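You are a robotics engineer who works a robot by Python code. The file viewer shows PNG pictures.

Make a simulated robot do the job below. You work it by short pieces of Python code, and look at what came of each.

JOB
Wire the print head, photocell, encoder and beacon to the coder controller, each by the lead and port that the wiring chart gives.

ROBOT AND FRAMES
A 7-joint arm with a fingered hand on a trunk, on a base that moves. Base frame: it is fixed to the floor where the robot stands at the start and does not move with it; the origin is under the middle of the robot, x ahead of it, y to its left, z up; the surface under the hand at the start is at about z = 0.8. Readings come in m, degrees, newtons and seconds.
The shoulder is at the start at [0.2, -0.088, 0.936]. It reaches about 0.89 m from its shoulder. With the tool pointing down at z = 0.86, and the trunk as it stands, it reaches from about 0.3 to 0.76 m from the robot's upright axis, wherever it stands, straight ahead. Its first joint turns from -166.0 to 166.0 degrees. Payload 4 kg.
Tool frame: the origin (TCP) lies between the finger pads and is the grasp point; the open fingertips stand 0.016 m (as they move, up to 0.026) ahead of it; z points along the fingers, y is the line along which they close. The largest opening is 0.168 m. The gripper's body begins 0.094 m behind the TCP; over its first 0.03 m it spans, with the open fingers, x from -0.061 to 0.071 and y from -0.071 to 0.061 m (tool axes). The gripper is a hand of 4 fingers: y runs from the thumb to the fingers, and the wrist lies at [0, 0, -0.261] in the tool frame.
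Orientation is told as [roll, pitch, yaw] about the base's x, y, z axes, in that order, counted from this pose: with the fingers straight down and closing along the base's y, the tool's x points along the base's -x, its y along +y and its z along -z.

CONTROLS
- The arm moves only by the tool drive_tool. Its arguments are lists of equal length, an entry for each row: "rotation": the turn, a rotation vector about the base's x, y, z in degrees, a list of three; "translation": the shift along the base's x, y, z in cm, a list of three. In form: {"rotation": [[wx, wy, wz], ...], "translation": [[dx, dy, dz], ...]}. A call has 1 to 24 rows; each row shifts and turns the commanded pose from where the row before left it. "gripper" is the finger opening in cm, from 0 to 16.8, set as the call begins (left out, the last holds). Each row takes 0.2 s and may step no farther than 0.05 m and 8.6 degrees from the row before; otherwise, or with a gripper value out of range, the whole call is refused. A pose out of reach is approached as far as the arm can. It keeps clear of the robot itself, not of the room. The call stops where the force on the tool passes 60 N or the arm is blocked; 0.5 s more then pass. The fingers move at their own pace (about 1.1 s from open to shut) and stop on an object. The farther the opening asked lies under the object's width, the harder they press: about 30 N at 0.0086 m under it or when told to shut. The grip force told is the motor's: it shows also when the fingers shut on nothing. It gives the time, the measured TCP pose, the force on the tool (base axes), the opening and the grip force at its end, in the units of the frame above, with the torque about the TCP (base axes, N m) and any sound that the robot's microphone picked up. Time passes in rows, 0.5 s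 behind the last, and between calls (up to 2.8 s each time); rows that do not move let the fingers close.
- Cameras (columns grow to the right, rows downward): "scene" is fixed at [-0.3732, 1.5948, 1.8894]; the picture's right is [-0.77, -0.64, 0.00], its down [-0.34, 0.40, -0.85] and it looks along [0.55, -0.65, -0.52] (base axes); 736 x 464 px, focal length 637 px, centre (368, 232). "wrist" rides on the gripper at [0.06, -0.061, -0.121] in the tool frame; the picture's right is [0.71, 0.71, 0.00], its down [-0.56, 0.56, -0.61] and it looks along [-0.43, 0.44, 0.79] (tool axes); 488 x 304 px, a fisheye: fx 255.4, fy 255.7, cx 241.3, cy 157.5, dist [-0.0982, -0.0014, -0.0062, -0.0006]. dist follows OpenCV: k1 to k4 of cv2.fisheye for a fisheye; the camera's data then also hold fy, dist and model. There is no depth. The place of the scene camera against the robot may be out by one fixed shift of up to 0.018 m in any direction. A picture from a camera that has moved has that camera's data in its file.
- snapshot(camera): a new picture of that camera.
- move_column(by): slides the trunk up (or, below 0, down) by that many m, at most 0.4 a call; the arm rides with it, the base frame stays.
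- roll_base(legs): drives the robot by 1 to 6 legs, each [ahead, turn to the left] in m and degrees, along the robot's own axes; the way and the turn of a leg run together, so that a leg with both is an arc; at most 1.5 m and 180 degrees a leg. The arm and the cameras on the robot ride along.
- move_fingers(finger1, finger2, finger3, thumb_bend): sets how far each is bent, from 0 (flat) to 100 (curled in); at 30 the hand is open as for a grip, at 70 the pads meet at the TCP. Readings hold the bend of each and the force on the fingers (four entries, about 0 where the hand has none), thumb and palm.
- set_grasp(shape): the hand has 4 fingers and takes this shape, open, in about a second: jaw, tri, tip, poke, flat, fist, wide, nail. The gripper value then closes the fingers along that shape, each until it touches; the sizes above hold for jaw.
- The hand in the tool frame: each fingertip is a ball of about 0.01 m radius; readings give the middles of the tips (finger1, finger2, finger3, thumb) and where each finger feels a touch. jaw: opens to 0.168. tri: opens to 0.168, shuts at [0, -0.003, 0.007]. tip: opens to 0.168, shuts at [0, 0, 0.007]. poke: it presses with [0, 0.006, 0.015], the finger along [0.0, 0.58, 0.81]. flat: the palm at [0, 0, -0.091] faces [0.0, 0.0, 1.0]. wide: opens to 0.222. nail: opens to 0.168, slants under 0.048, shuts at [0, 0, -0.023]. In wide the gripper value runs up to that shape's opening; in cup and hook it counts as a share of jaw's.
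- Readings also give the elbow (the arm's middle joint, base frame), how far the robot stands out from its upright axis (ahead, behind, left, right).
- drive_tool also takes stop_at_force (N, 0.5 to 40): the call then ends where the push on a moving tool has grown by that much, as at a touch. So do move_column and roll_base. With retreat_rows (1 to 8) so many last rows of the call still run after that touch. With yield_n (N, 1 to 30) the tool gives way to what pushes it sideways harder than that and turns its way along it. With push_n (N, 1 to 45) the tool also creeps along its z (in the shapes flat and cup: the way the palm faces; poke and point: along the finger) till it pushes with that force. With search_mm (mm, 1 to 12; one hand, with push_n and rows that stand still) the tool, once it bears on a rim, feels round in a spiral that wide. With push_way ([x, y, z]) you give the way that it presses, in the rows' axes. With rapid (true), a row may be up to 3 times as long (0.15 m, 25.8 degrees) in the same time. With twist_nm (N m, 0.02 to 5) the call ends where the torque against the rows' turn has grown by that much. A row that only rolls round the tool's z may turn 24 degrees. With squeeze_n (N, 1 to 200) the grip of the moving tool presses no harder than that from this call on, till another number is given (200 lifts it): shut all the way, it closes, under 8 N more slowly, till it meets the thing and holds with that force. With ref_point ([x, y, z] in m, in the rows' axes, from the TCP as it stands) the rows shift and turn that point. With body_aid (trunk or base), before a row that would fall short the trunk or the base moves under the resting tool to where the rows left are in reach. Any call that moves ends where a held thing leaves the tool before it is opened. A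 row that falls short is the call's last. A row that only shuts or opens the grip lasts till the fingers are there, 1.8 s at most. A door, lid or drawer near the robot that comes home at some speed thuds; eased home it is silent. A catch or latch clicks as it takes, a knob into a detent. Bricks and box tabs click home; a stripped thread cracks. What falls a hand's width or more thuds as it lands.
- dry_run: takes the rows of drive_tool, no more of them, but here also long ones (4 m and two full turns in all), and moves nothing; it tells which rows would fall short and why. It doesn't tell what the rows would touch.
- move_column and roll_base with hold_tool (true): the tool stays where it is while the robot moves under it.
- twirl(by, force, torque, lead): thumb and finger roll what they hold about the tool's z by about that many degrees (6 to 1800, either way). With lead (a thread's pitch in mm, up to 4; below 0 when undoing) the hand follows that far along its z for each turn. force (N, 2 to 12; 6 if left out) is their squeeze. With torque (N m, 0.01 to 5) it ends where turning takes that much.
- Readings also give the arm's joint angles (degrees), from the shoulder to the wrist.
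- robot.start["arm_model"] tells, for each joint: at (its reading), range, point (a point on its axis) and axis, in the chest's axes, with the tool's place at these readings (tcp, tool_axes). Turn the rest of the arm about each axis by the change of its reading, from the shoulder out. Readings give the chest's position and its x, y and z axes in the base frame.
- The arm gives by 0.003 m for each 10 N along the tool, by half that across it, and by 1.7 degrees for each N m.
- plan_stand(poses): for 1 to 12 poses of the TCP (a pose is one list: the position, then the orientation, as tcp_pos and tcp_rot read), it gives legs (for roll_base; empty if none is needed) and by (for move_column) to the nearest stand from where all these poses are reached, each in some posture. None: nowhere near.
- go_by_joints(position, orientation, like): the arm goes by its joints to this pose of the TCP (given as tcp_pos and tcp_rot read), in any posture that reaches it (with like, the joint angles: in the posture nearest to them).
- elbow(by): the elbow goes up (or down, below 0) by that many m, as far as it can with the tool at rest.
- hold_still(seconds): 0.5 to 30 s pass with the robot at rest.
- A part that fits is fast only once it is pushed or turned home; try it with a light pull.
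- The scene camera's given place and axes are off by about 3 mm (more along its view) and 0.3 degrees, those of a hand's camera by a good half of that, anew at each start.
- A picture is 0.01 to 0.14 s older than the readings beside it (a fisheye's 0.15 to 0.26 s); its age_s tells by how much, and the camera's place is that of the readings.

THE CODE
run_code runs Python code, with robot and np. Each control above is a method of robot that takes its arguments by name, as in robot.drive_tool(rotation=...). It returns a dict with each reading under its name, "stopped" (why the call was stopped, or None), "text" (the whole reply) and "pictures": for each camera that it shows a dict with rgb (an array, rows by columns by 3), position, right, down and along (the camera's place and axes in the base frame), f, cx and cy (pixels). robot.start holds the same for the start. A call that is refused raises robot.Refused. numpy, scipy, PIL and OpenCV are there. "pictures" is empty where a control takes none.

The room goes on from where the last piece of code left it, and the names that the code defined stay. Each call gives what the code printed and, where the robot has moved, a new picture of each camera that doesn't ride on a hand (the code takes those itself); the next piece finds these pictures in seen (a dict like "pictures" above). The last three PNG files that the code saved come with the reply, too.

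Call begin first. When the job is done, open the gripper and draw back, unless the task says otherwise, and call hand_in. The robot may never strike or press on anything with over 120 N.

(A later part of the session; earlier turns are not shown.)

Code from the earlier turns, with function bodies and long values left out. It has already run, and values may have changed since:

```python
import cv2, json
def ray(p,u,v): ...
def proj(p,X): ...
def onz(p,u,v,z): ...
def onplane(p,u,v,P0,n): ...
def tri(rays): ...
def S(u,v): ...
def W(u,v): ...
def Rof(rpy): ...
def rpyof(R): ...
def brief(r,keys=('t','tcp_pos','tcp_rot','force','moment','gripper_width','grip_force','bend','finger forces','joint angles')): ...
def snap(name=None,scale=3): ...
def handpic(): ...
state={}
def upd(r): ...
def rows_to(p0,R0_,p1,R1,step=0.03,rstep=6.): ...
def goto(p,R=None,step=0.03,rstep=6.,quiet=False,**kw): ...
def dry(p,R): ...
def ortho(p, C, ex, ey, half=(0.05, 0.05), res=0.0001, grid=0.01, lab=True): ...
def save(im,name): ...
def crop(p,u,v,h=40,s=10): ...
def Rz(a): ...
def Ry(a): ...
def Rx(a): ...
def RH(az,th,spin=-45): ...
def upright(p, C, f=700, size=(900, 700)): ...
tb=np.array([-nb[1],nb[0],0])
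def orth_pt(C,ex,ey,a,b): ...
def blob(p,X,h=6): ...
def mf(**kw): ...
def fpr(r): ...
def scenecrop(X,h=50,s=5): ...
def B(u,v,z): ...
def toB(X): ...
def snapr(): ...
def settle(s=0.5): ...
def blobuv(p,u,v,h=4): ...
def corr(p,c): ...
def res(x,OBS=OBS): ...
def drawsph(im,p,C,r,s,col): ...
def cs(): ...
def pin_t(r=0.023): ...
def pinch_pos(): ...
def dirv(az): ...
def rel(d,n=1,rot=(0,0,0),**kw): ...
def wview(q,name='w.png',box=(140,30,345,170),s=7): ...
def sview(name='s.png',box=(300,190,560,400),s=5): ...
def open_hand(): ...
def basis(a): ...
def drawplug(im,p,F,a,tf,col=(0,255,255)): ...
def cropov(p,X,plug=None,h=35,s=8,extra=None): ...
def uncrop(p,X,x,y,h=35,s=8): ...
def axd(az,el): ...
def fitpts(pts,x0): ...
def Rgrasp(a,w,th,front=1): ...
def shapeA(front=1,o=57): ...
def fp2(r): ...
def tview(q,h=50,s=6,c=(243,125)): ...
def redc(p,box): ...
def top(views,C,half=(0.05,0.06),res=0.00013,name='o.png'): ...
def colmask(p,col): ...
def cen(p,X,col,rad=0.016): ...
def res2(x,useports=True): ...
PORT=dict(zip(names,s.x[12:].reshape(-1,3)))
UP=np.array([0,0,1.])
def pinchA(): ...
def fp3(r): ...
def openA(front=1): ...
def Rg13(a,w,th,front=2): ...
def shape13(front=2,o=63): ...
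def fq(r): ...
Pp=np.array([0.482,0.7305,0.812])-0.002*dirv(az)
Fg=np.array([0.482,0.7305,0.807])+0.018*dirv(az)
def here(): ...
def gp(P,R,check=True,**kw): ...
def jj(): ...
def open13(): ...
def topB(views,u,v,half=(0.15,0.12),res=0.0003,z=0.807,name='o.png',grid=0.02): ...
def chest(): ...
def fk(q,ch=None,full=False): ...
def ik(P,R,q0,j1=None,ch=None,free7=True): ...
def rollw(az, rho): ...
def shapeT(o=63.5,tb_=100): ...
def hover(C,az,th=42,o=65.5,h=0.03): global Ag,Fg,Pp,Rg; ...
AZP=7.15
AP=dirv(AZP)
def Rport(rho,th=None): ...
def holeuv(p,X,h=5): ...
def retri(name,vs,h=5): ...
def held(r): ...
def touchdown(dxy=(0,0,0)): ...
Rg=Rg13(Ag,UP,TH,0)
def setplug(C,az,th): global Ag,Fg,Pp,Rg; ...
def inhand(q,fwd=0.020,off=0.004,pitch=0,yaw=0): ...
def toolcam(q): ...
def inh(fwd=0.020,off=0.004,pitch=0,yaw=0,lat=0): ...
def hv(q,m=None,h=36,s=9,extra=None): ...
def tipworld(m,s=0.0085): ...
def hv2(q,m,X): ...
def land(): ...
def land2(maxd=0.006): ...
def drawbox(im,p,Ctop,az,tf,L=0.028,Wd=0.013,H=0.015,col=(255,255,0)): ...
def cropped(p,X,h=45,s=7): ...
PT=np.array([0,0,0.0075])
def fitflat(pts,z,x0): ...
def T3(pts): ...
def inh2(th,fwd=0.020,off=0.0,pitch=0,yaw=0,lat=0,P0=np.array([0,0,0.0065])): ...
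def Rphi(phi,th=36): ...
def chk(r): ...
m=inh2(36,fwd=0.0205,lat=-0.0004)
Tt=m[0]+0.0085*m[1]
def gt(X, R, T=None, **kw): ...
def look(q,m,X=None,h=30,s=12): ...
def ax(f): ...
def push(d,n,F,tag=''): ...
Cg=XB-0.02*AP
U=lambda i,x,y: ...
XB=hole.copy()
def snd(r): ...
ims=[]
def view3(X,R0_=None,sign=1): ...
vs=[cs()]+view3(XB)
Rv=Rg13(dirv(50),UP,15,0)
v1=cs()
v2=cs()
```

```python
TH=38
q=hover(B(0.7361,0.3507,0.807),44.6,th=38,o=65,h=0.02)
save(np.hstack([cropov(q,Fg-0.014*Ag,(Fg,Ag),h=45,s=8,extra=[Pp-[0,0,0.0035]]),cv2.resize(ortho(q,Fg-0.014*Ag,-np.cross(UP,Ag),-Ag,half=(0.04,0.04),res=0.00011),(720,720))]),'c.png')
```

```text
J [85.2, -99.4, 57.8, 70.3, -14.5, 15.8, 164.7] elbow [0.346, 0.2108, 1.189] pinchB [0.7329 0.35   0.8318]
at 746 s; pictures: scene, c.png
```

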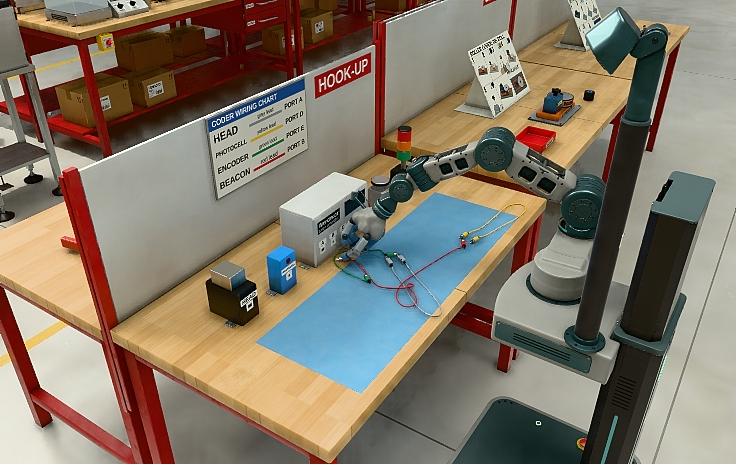

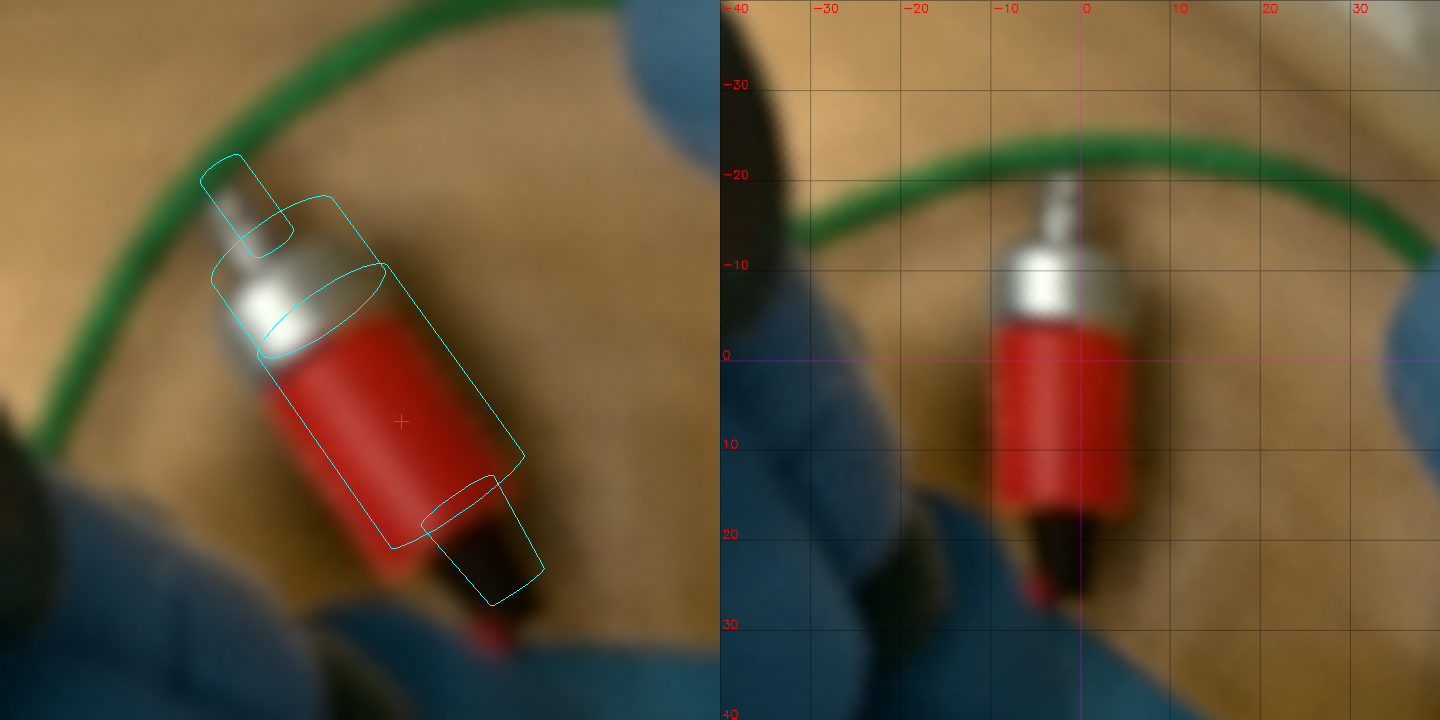

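```python
Lg=np.cross(UP,Ag)
setplug(B(0.7361,0.3507,0.807)+0.002*Lg-0.0018*Ag,44.6,38)
gp(Pp+[0,0,0.008],Rg,step=0.004); 
r=rel([0,0,-0.004],n=2,stop_at_force=2); land2(0.007); q=cs()
m=inh2(38,off=0.004)
save(np.hstack([hv(q,m,h=40,s=9),cropov(q,Fg-0.014*Ag,(Fg,Ag),h=40,s=9)]),'c.png')
```

```text
t=750.0 f1=(47.5,8.1) f3=(-19.6,6.8) F=0.0,0.1 oth=0.0,0.1 grip=0.0 ext=[0.3, -0.1, 1.2] touch=None,None stopped in row 8: the force on the tool changed by as much as was asked; the commanded pose now lies on the row's line, as far along as the tool got
t=750.8 f1=(47.5,8.1) f3=(-19.6,6.8) F=0.0,0.0 oth=0.1,0.1 grip=0.1 ext=[0.3, -0.2, 0.5] touch=None,None 
landed [ 1.3675 -0.5776  2.5899]
at 751 s; pictures: scene, c.png
```

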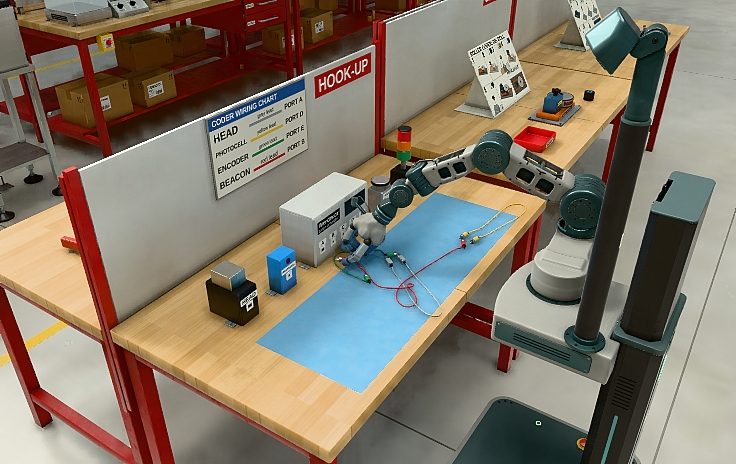

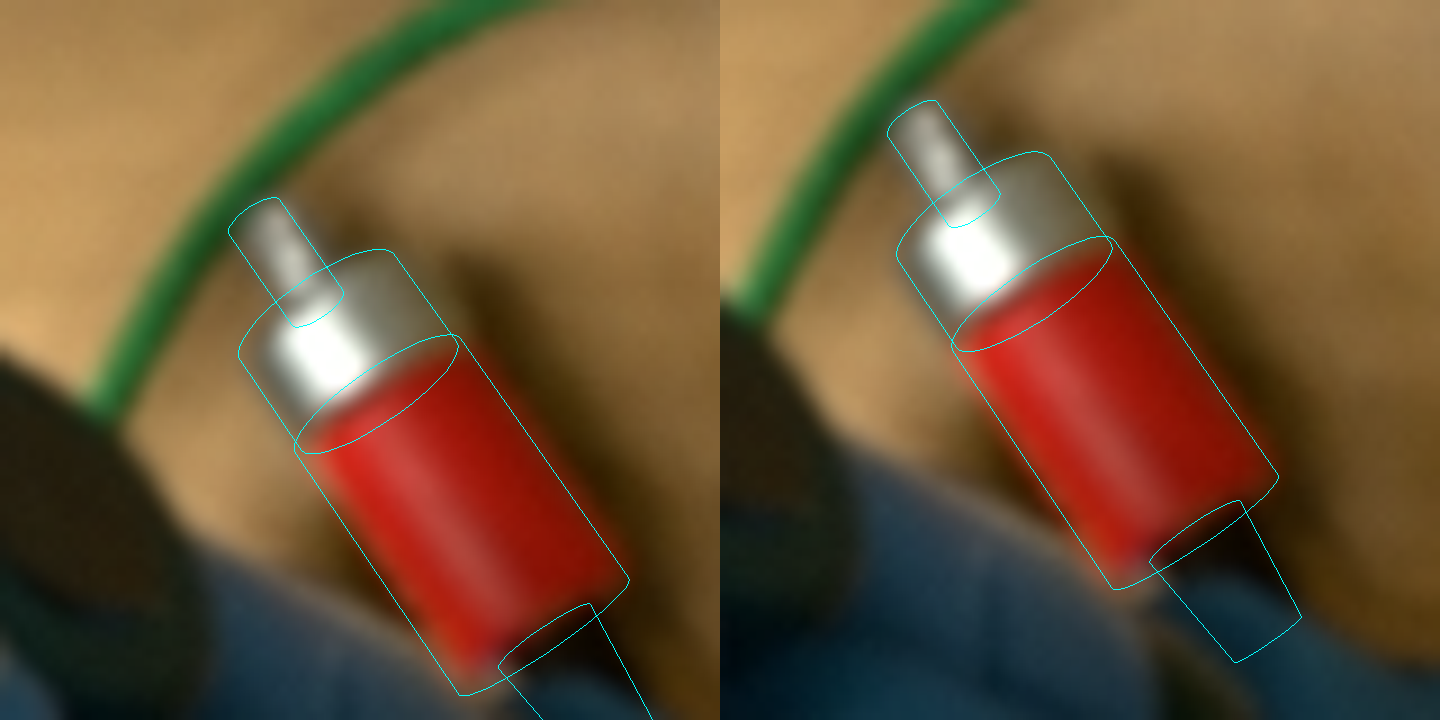

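```python
print(state['r']['bend'])
rel([0,0,0.003]); r=mf(finger1=65,finger3=65); r=settle(); fq(r)
land2(0.007); q=cs()
save(np.hstack([hv(q,m,h=40,s=9),cropov(q,Fg-0.014*Ag,(Fg,Ag),h=40,s=9)]),'c.png')
```

```text
[52.0, 100.0, 65.0, 99.0]
t=752.9 f1=(19.7,7.3) f3=(-19.6,6.8) F=0.0,0.1 oth=0.0,0.1 grip=0.1 ext=[-0.1, 0.0, -0.3] touch=None,None 
t=755.5 f1=(21.4,7.6) f3=(-19.6,6.8) F=0.0,0.4 oth=0.0,0.0 grip=0.1 ext=[-0.5, 0.2, 0.8] touch=None,[-0.0208, 0.0062, 0.0179] stopped in row 10: the force on the tool changed by as much as was asked; the commanded pose now lies on the row's line, as far along as the tool got
t=756.6 f1=(19.3,6.8) f3=(-19.6,6.8) F=0.3,0.0 oth=0.0,0.1 grip=0.3 ext=[-0.1, -0.3, 0.8] touch=None,None 
t=757.6 f1=(19.3,6.8) f3=(-19.6,6.8) F=0.0,0.0 oth=0.0,0.0 grip=0.0 ext=[0.1, 0.1, 0.7] touch=None,None 
landed [ 2.0456 -1.1703  2.3819]
at 758 s; pictures: scene, c.png
```

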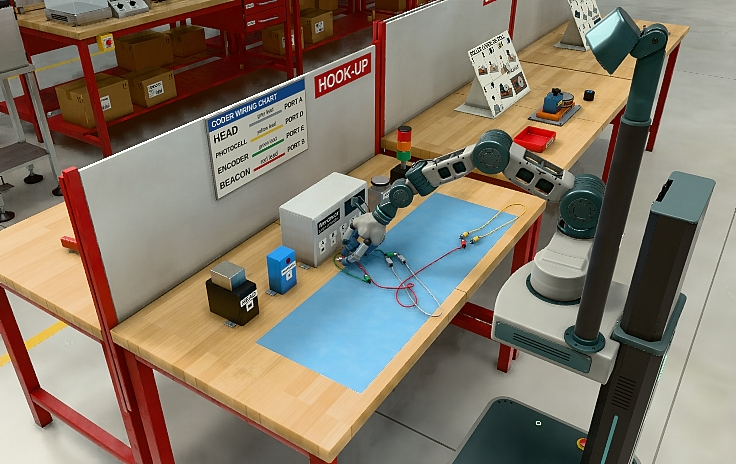

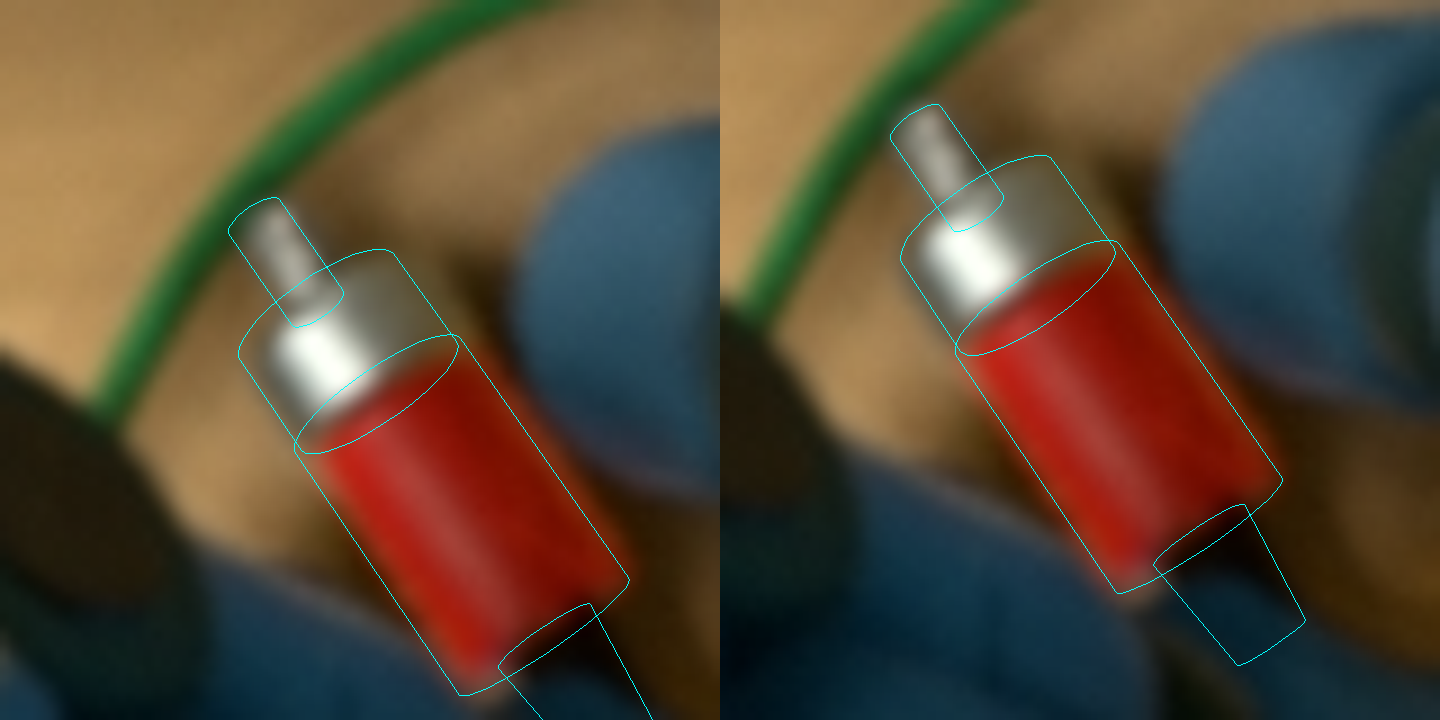

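```python
TH=43
Rg=Rg13(Ag,UP,43,0)
rel([0,0,0.003]); P0=here(); gp(P0-0.001*Ag,Rg,rstep=2); land2(0.007); q=cs()
m=inh2(43,off=0.004); print(state['r']['finger forces'])
save(np.hstack([hv(q,m,h=40,s=9),cropov(q,Fg-0.014*Ag,(Fg,Ag),h=40,s=9)]),'c.png')
```

```text
t=761.6 f1=(20.8,5.9) f3=(-20.3,6.5) F=0.1,0.1 oth=0.0,0.0 grip=0.2 ext=[-0.5, 0.0, 0.0] touch=None,None stopped in row 10: the force on the tool changed by as much as was asked; the commanded pose now lies on the row's line, as far along as the tool got
t=762.8 f1=(20.4,6.8) f3=(-19.9,8.3) F=0.2,0.0 oth=0.0,0.1 grip=0.3 ext=[-0.3, -0.4, -0.5] touch=None,None 
landed [ 0.2581 -1.0515  1.0238]
[0.2, 0.0, 0.0, 0.1, 0.1, 0.0]
at 763 s; pictures: scene, c.png
```

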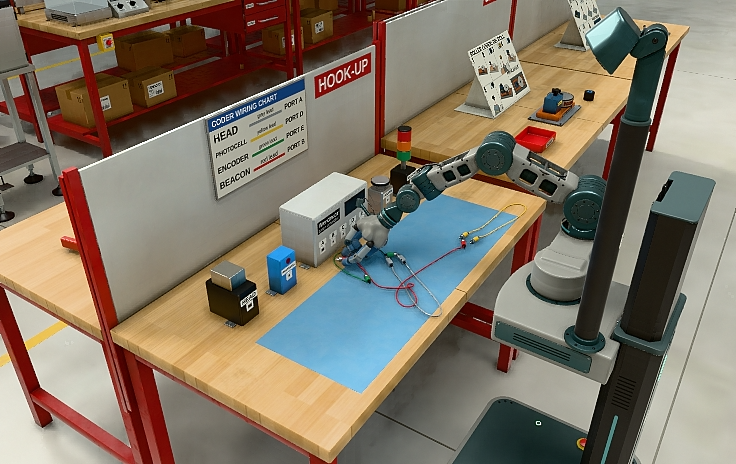

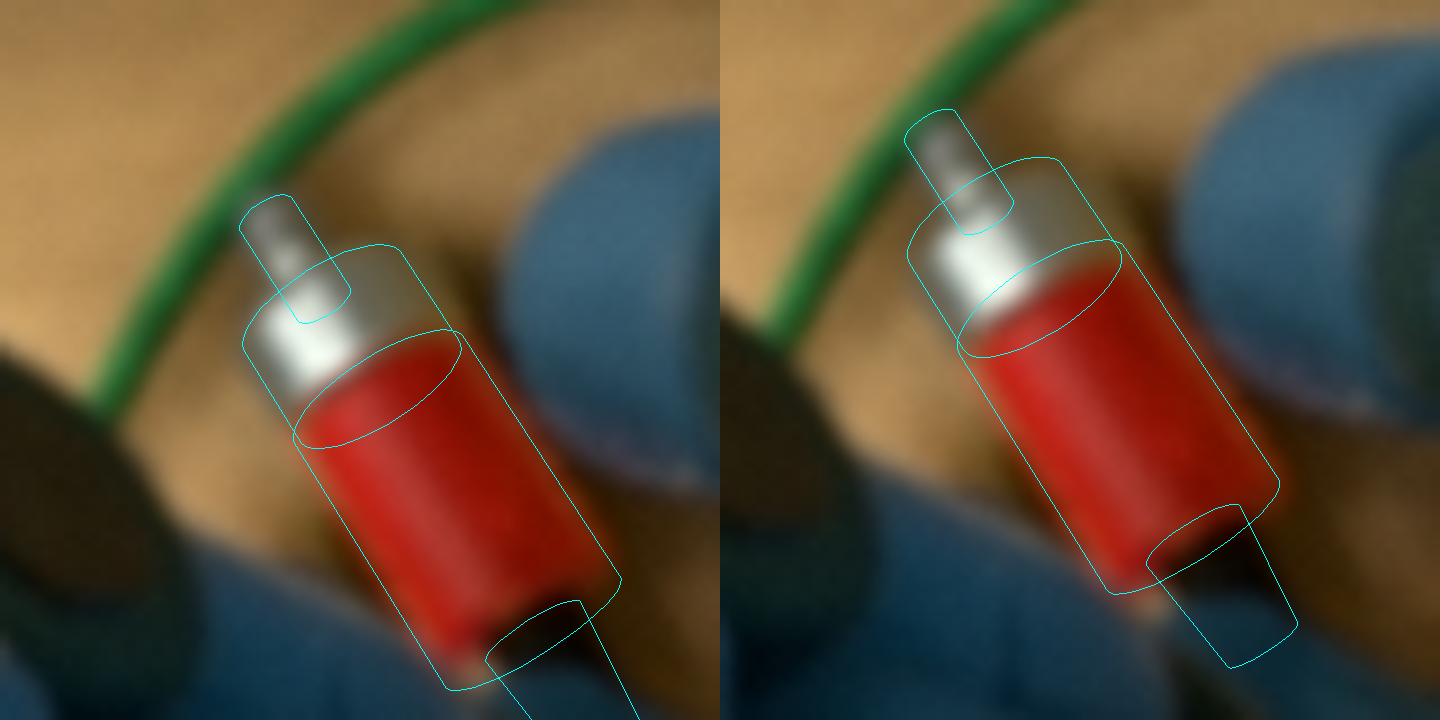

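```python
r=mf(finger1=68.5,finger3=68.5); fq(r); qref=cs()
m=inh2(43,fwd=0.021,off=0.0042); Tt=m[0]+0.0085*m[1]
RB=Rport(34,43)
chk(rel([0,0,0.02],n=3))
chk(gt(XB-0.008*AP,RB,step=0.008,rstep=7)); q=cs()
print('tip-hole',ax((state['p']+state['R']@Tt-XB)*1000)); jj()
save(np.hstack([hv(qref,m,h=40,s=9),hv(q,m,h=40,s=9,extra=[Tt+0.008*m[1]])]),'c.png')
```

```text
t=764.1 f1=(18.4,7.6) f3=(-10.3,6.3) F=3.7,1.5 oth=0.0,0.0 grip=2.7 ext=[-0.8, 1.0, 2.7] touch=[0.0161, 0.0039, 0.0152],[-0.003, 0.0022, 0.009] 
t=765.2 f1=(14.1,6.6) f3=(-14.2,6.6) F=0.5,1.5 oth=0.0,0.0 grip=1.1 ext=[-0.3, 0.8, 1.0] touch=[0.0046, 0.0025, 0.0108],[-0.0067, 0.0032, 0.0087] stopped in row 2: the held thing left the tool; the commanded pose is now the measured one
Traceback (most recent call last):
  File "code109", line 4, in <module>
    chk(rel([0,0,0.02],n=3))
    ~~~^^^^^^^^^^^^^^^^^^^^^
  File "code89", line 5, in chk
    if not held(r): raise RuntimeError('grip lost')
                    ^^^^^^^^^^^^^^^^^^^^^^^^^^^^^^^
RuntimeError: grip lost
at 765 s; pictures: scene
```

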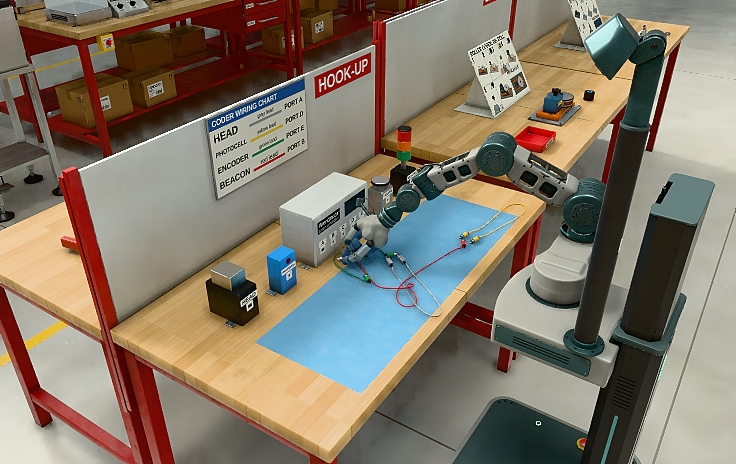

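```python
r=settle(); fq(r); q=cs(); print((here()-Pp)*1000, r['bend'])
save(np.hstack([hv(qref,m,h=40,s=9),hv(q,m,h=40,s=9)]),'c.png')
```

```text
t=766.5 f1=(14.1,6.6) f3=(-14.2,6.6) F=0.8,0.6 oth=0.1,0.0 grip=0.4 ext=[-0.6, 0.1, 0.9] touch=[0.0054, 0.0027, 0.0094],[-0.0062, 0.0032, 0.0089] 
[-0.342  -1.765   3.1149] [68.0, 100.0, 68.0, 99.0]
at 767 s; pictures: scene, c.png
```

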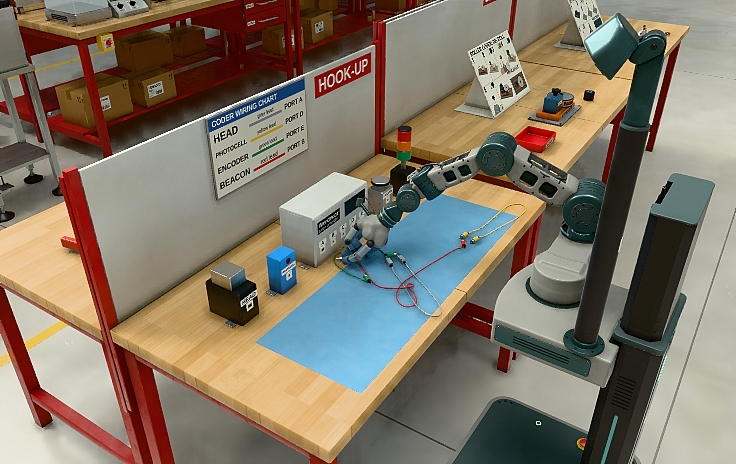

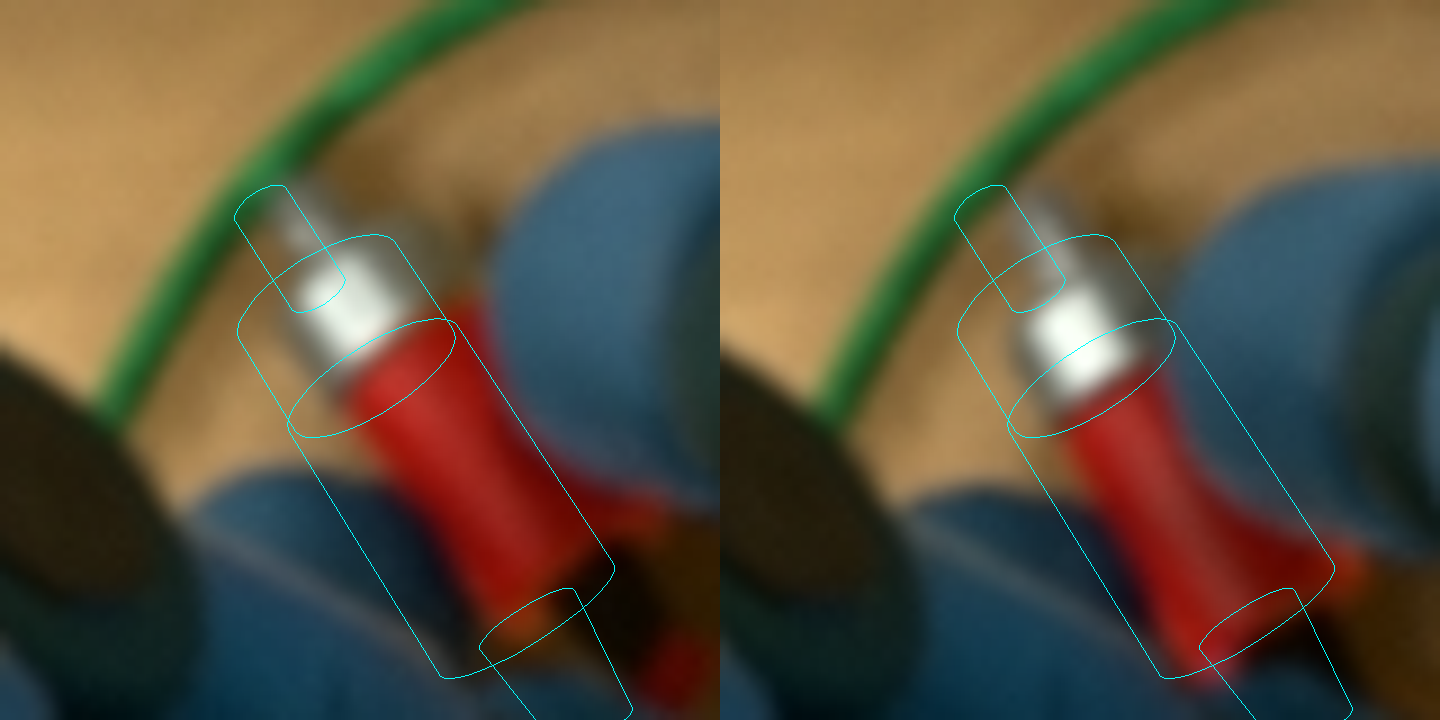

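```python
def land3(maxd=0.006,back=0.0008):
    r=rel([0,0,-maxd],n=int(maxd/0.0005),stop_at_force=1.6); fq(r)
    r=rel([0,0,back]); r2_=settle(); fq(r2_)
    if max(r2_['finger forces'][0],r2_['finger forces'][2])>0.25:
        r=rel([0,0,0.0004]); fq(r)
    print('landed',np.round([(here()-Pp)@x*1000 for x in (Ag,np.cross(UP,Ag),UP)],1))
mf(finger1=65,finger3=65); rel([0,0,0.001]); settle()
land3(); q=cs()
m=inh2(43,fwd=0.021,off=0.0045)
save(np.hstack([hv(q,m,h=40,s=9),cropov(q,Fg-0.014*Ag,(Fg,Ag),h=40,s=9)]),'c.png')
```

```text
t=770.7 f1=(20.1,7.6) f3=(-20.2,6.6) F=1.0,0.6 oth=0.0,0.0 grip=0.5 ext=[0.2, 0.5, 1.9] touch=[0.0211, 0.0061, 0.0177],[-0.0206, 0.0067, 0.0183] stopped in row 8: the force on the tool changed by as much as was asked; the commanded pose now lies on the row's line, as far along as the tool got
t=771.5 f1=(20.7,7.4) f3=(-20.2,6.6) F=0.3,0.2 oth=0.1,0.0 grip=0.1 ext=[-0.4, 0.5, 0.1] touch=[0.022, 0.0062, 0.0178],None 
t=772.1 f1=(19.6,7.1) f3=(-20.2,6.6) F=0.0,0.0 oth=0.1,0.0 grip=0.1 ext=[-0.5, 0.1, 0.1] touch=None,None 
landed [-1.5 -1.3  2.4]
at 772 s; pictures: scene, c.png
```

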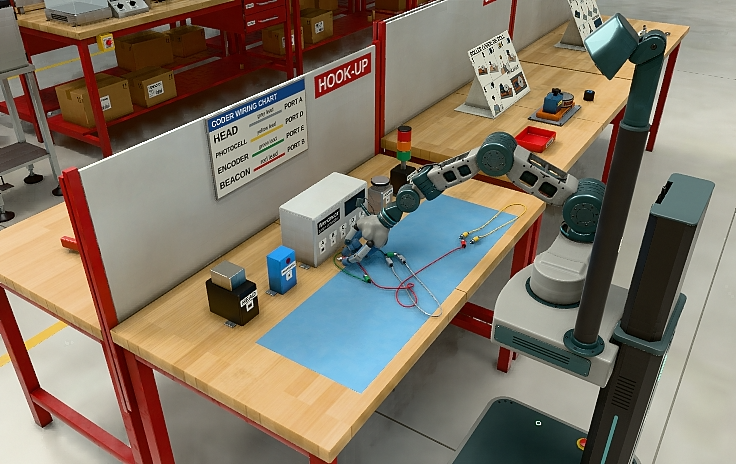

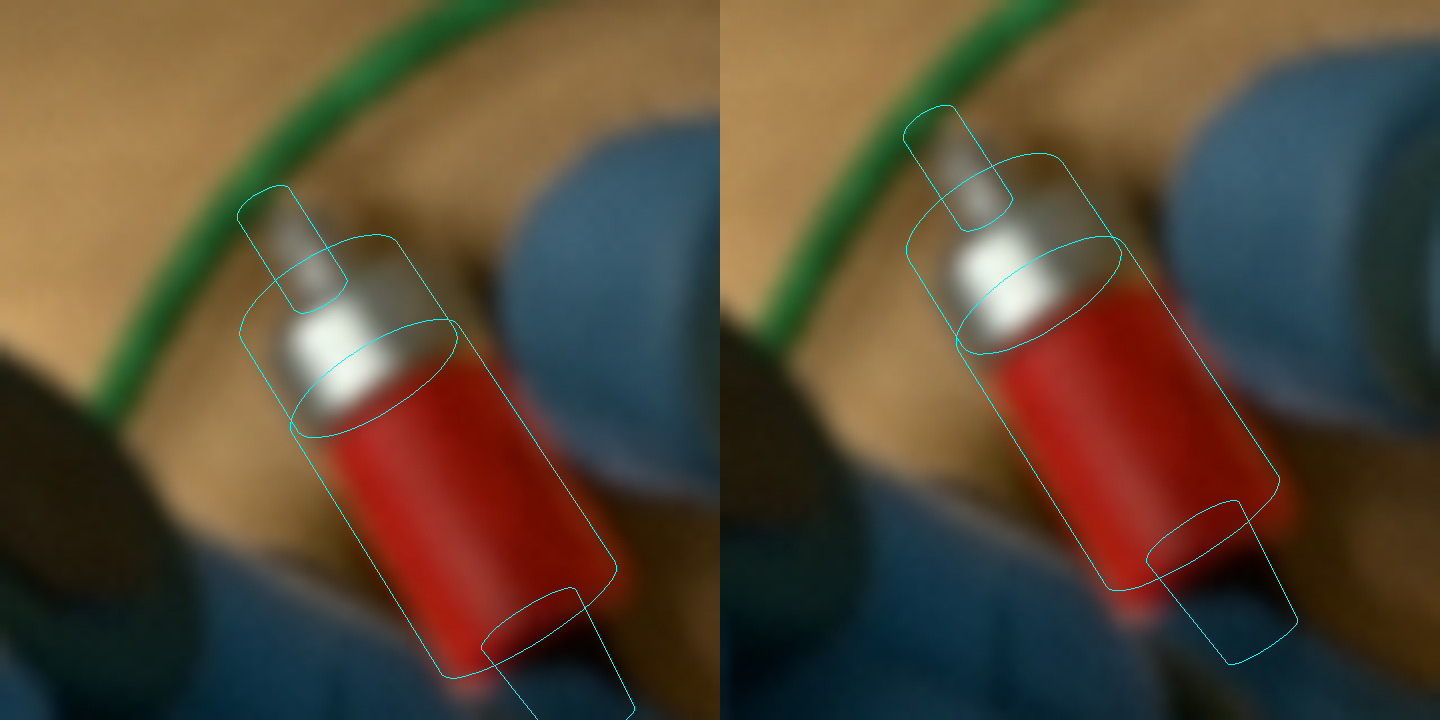

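```python
r=mf(finger1=67.2,finger3=67.2); fq(r)
r=mf(finger1=69.0,finger3=69.0); fq(r); qref=cs()
m=inh2(43,fwd=0.020,off=0.0055); Tt=m[0]+0.0085*m[1]
chk(rel([0,0,0.02],n=3))
chk(gt(XB-0.008*AP,RB,step=0.008,rstep=7)); q=cs()
print('tip-hole',ax((state['p']+state['R']@Tt-XB)*1000)); jj()
save(np.hstack([hv(qref,m,h=40,s=9),hv(q,m,h=40,s=9,extra=[Tt+0.008*m[1]])]),'c.png')
```

```text
t=773.0 f1=(16.5,7.3) f3=(-16.2,7.0) F=0.0,0.1 oth=0.1,0.1 grip=0.1 ext=[0.1, -0.5, 0.2] touch=None,None 
t=774.2 f1=(13.3,8.2) f3=(-13.2,7.8) F=7.2,7.3 oth=0.0,0.0 grip=7.3 ext=[-0.4, -0.2, 1.9] touch=[0.0061, 0.002, 0.0097],[-0.0056, 0.0022, 0.0098] 
t=775.2 f1=(13.3,8.2) f3=(-13.2,7.8) F=6.6,6.4 oth=0.0,0.1 grip=6.5 ext=[-0.6, -0.4, 0.4] touch=[0.006, 0.0019, 0.0101],[-0.006, 0.0016, 0.0104] 
t=777.3 f1=(12.6,8.1) f3=(-13.2,7.8) F=6.0,6.2 oth=0.1,0.0 grip=6.1 ext=[-0.1, -0.1, -0.5] touch=[0.0058, 0.0026, 0.0097],[-0.0056, 0.0017, 0.0097] 
tip-hole [-8.57 -0.16 -0.79]
J [66.3, -115.2, 72.5, 50.4, 59.6, 25.2, 171.4] elbow [0.3193, 0.3641, 1.1205] pinchB [0.7431 0.3448 0.8522]
at 778 s; pictures: scene, c.png
```

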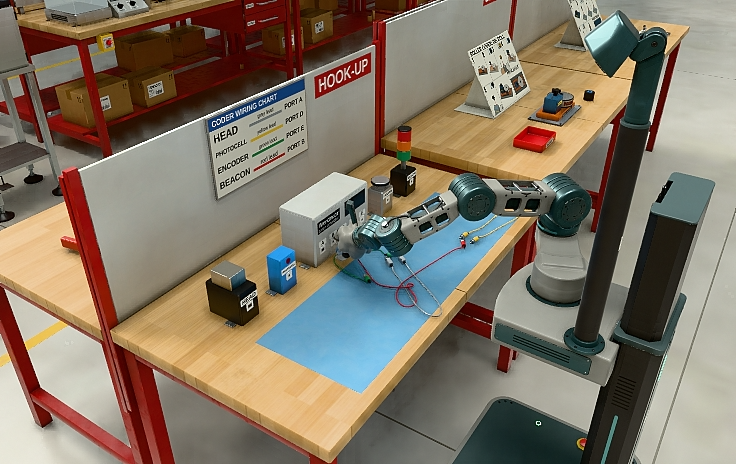

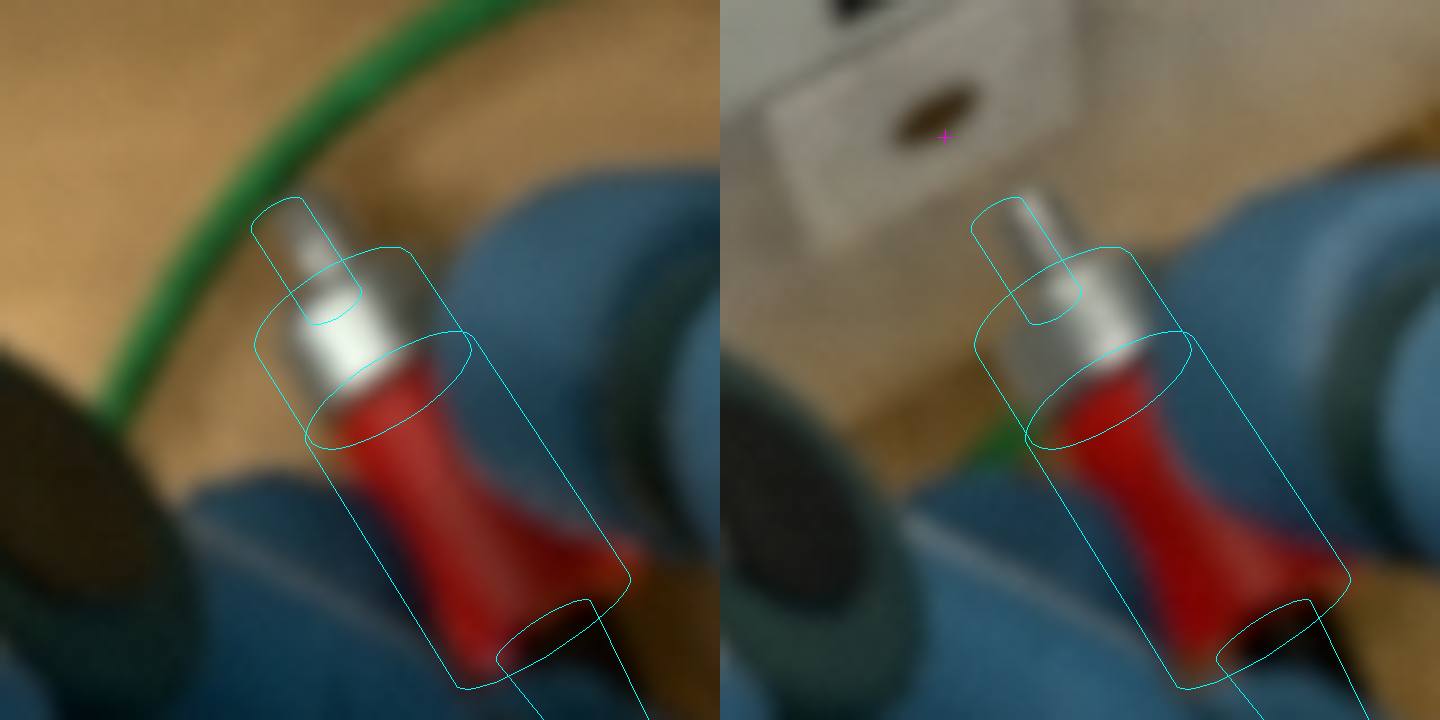

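```python
wB=rollw(AZP,34); xB=RB[:,0]
rel(-0.0011*xB+0.0012*wB+0.006*AP,n=2)
p0=state['p'].copy(); r=rel(0.008*AP,n=10,stop_at_force=2.5); fq(r); print(ax((state['p']-p0)*1000)); q=cs()
print('tip-hole',ax((state['p']+state['R']@Tt-XB)*1000))
save(np.hstack([hv(q,m,h=40,s=9),hv(q,None,h=40,s=9)]),'c.png')
```

```text
t=782.5 f1=(11.2,7.6) f3=(-11.1,7.7) F=0.0,0.0 oth=0.1,0.0 grip=0.1 ext=[0.5, 0.2, 0.3] touch=None,None stopped in row 7: the held thing left the tool; the commanded pose is now the measured one
[ 5.4  -0.37  0.3 ]
tip-hole [ 2.62  1.32 -0.23]
at 783 s; pictures: scene, c.png
```

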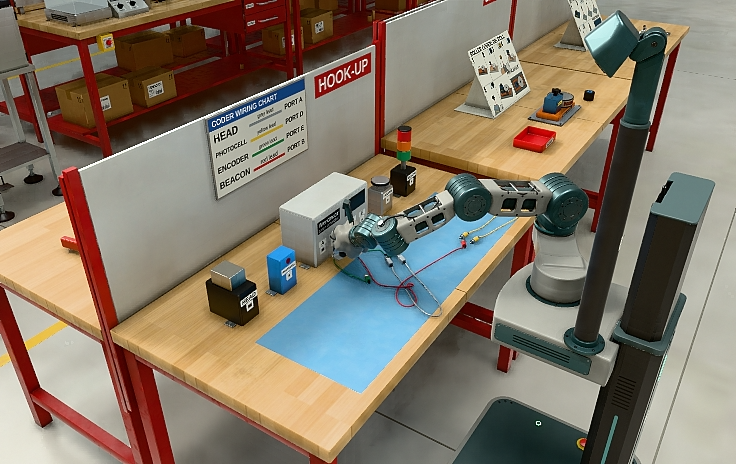

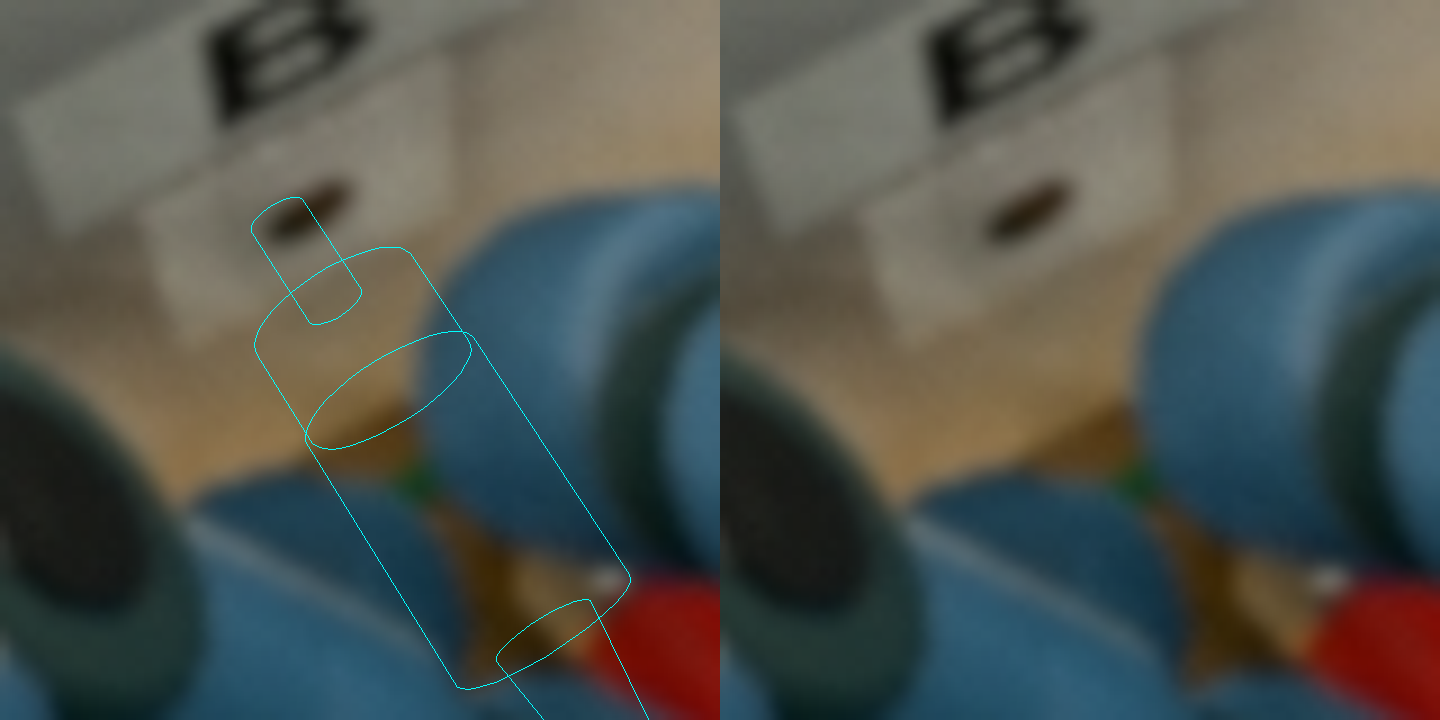

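```python
gp(here()-0.03*AP+[0,0,0.04],state['R']); mf(finger1=56,finger3=56)
Rv=Rg13(dirv(50),UP,25,0)
gp(B(0.65,0.34,0.90),Rv,step=0.03,rstep=8); settle(); v1=cs(); jj()
gp(B(0.57,0.28,0.90),Rv,step=0.03,rstep=8); settle(); v2=cs(); jj()
topB([v1,v2],0.66,0.33,half=(0.12,0.12),res=0.00032)
ps=sview('s.png',(280,190,520,360),5)
```

```text
J [98.1, -113.4, 47.0, 65.9, -15.9, 43.4, 165.3] elbow [0.2836, 0.203, 1.2193] pinchB [0.6501 0.3404 0.9006]
J [112.5, -119.7, 34.8, 87.5, -18.2, 35.8, 157.5] elbow [0.2176, 0.1731, 1.2647] pinchB [0.5692 0.2816 0.9016]
at 795 s; pictures: scene, o.png, s.png
```

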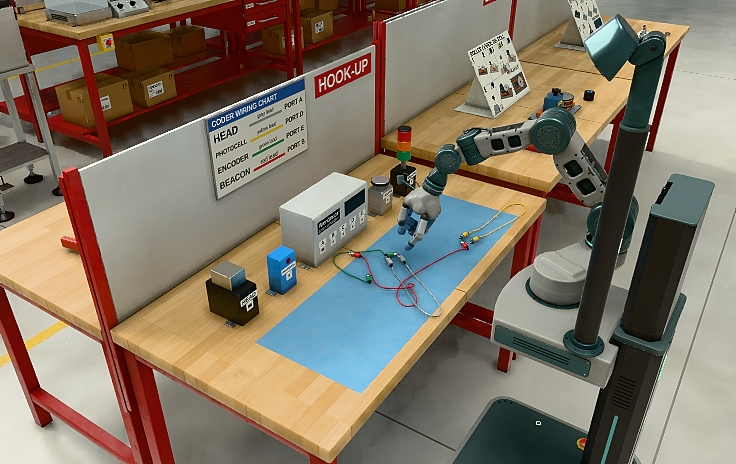

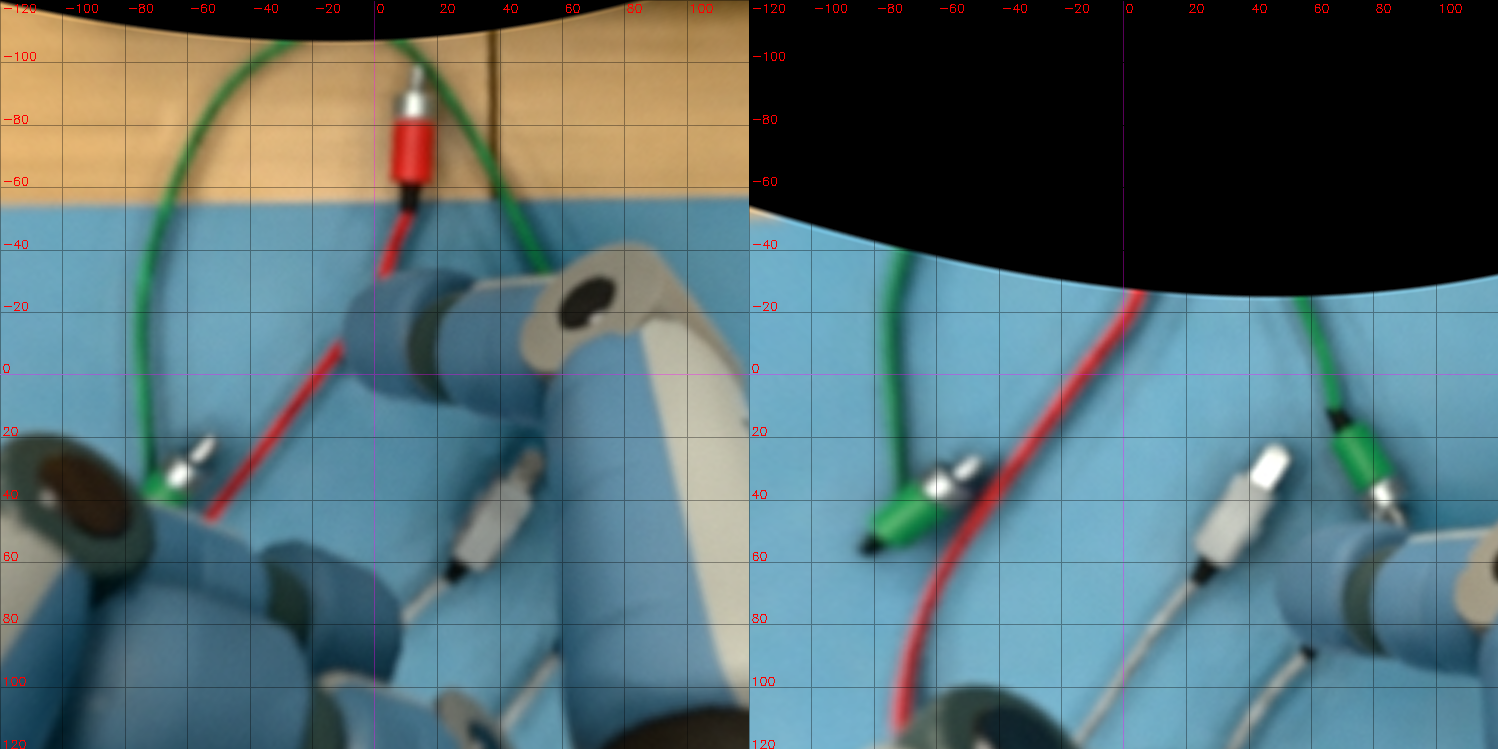

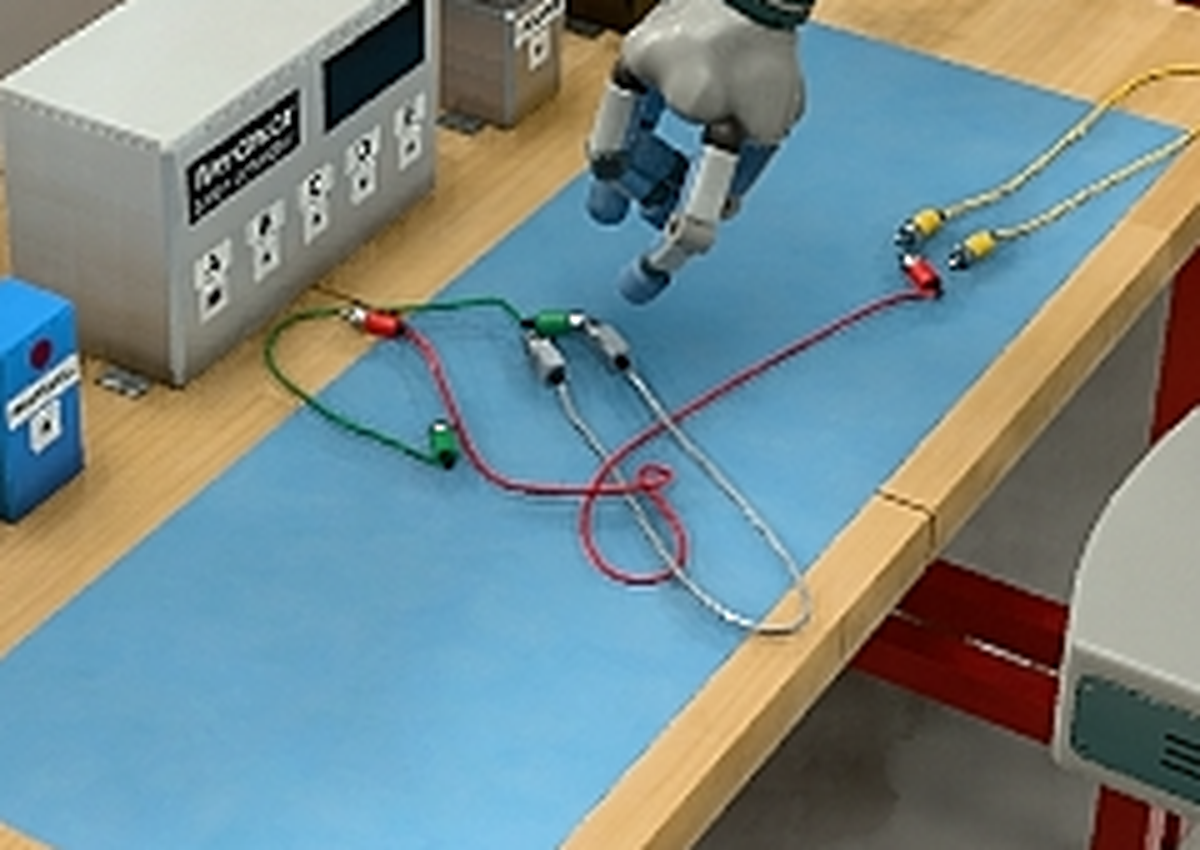

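```python
def reach(P,R,br,show=True):
    T=np.array(P)-R@PT; out=[]
    for j1 in (0,15,30,45,60,75,90):
        q,e=ik(T,R,np.array([j1,-40-j1*0.9,45,70,10,20,160.*br]),j1=j1)
        if e<0.5: out.append((j1,int(round(q[6])),int(round(q[4])),int(round(q[2]))))
    if show: print(out)
    return out
print('r2 pick'); reach(B(0.731,0.318,0.812),Rg13(dirv(4),UP,43,0),-1)
print('pedestal'); reach(B(0.61,0.292,0.825),Rg13(dirv(-26),UP,43,0),-1)
for nm in ['HEAD','PHOTO','A','B','D','E','ENC','BEA']:
    for rho in (0,-20,-35):
        print(nm,rho,end=' '); reach(PORT[nm]-0.025*AP,Rport(rho,43),-1)
```

```text
r2 pick
[(0, -161, 13, 30), (15, -152, 19, 32), (30, -148, 23, 36), (45, -148, 24, 40), (60, -150, 24, 46), (75, -154, 23, 52), (90, -158, 22, 60)]
pedestal
[(15, -97, 43, 29), (30, -100, 44, 32), (45, -105, 45, 37), (60, -111, 46, 42), (75, -119, 46, 48)]
HEAD 0 [(0, -152, 45, 68)]
HEAD -20 [(0, -128, 25, 52), (15, -130, 28, 61), (30, -139, 32, 78)]
HEAD -35 [(0, -119, 16, 49), (15, -118, 18, 55), (30, -120, 19, 65), (45, -127, 20, 83)]
PHOTO 0 [(0, -142, 31, 39), (15, -143, 34, 45), (30, -146, 36, 53), (45, -153, 38, 64)]
PHOTO -20 [(0, -135, 14, 34), (15, -132, 17, 38), (30, -132, 19, 44), (45, -134, 19, 52), (60, -137, 19, 61), (75, -143, 19, 76)]
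PHOTO -35 [(0, -138, -3, 35), (15, -130, 4, 38), (30, -127, 7, 43), (45, -127, 8, 49), (60, -128, 7, 57), (75, -130, 6, 66), (90, -133, 4, 86)]
A 0 [(0, -156, 18, 27), (15, -151, 22, 31), (30, -149, 24, 35), (45, -151, 25, 42), (60, -154, 26, 49), (75, -159, 25, 58), (90, -165, 26, 70)]
A -20 [(0, -166, -11, 27), (15, -156, -3, 29), (30, -149, 2, 32), (45, -146, 5, 37), (60, -146, 6, 44), (75, -147, 5, 51), (90, -149, 4, 60)]
A -35 [(0, -179, -35, 35), (15, -168, -28, 34), (30, -157, -19, 36), (45, -149, -14, 40), (60, -145, -11, 45), (75, -144, -10, 51), (90, -143, -11, 59)]
B 0 [(0, -166, 10, 24), (15, -158, 16, 27), (30, -154, 20, 31), (45, -154, 21, 37), (60, -156, 22, 43), (75, -159, 21, 51), (90, -164, 21, 60)]
B -20 [(0, -179, -21, 27), (15, -169, -13, 27), (30, -159, -6, 30), (45, -154, -2, 34), (60, -152, 0, 40), (75, -152, 0, 47), (90, -153, -1, 55)]
B -35 [(0, -188, -42, 36), (15, -180, -36, 35), (30, -169, -29, 36), (45, -160, -22, 38), (60, -154, -18, 43), (75, -150, -16, 49), (90, -149, -16, 56)]
D 0 [(0, -190, -8, 24), (15, -180, 0, 25), (30, -172, 6, 27), (45, -167, 10, 32), (60, -166, 12, 37), (75, -167, 12, 44), (90, -169, 11, 52)]
D -20 [(0, -198, -34, 32), (15, -191, -29, 30), (30, -181, -23, 31), (45, -173, -17, 33), (60, -167, -13, 38), (75, -164, -11, 44), (90, -163, -11, 51)]
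D -35 [(0, -197, -49, 41), (15, -194, -46, 39), (30, -187, -42, 39), (45, -178, -37, 40), (60, -170, -32, 43), (75, -164, -29, 48), (90, -159, -27, 55)]
E 0 [(0, -201, -16, 26), (15, -192, -9, 25), (30, -183, -2, 27), (45, -176, 3, 30), (60, -173, 6, 36), (75, -172, 7, 42), (90, -174, 7, 49)]
E -20 [(0, -202, -38, 35), (15, -198, -35, 33), (30, -190, -30, 32), (45, -182, -24, 34), (60, -175, -20, 38), (75, -171, -17, 44), (90, -168, -16, 51)]
E -35 [(0, -198, -52, 45), (15, -196, -49, 42), (30, -191, -46, 41), (45, -184, -42, 42), (60, -176, -38, 45), (75, -169, -34, 50), (90, -164, -33, 56)]
ENC 0 [(0, -217, -30, 38), (15, -214, -27, 35), (30, -209, -22, 33), (45, -202, -17, 34), (60, -196, -13, 37), (75, -191, -10, 43), (90, -188, -9, 50)]
ENC -20 [(0, -203, -48, 50), (15, -204, -45, 46), (30, -202, -42, 43), (45, -197, -38, 43), (60, -191, -35, 45), (75, -185, -32, 50), (90, -179, -31, 57)]
ENC -35 [(0, -184, -65, 65), (15, -190, -59, 58), (30, -191, -56, 54), (45, -188, -53, 53), (60, -183, -50, 55), (75, -176, -48, 59), (90, -167, -47, 68)]
BEA 0 [(0, -211, -42, 63), (15, -215, -38, 55), (30, -214, -34, 50), (45, -211, -30, 49), (60, -207, -27, 50), (75, -202, -24, 55), (90, -196, -23, 64)]
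BEA -20 [(30, -186, -58, 70), (45, -189, -52, 65), (60, -185, -49, 66), (75, -177, -50, 74)]
BEA -35 []
at 795 s; pictures: none, as the robot has not moved
```

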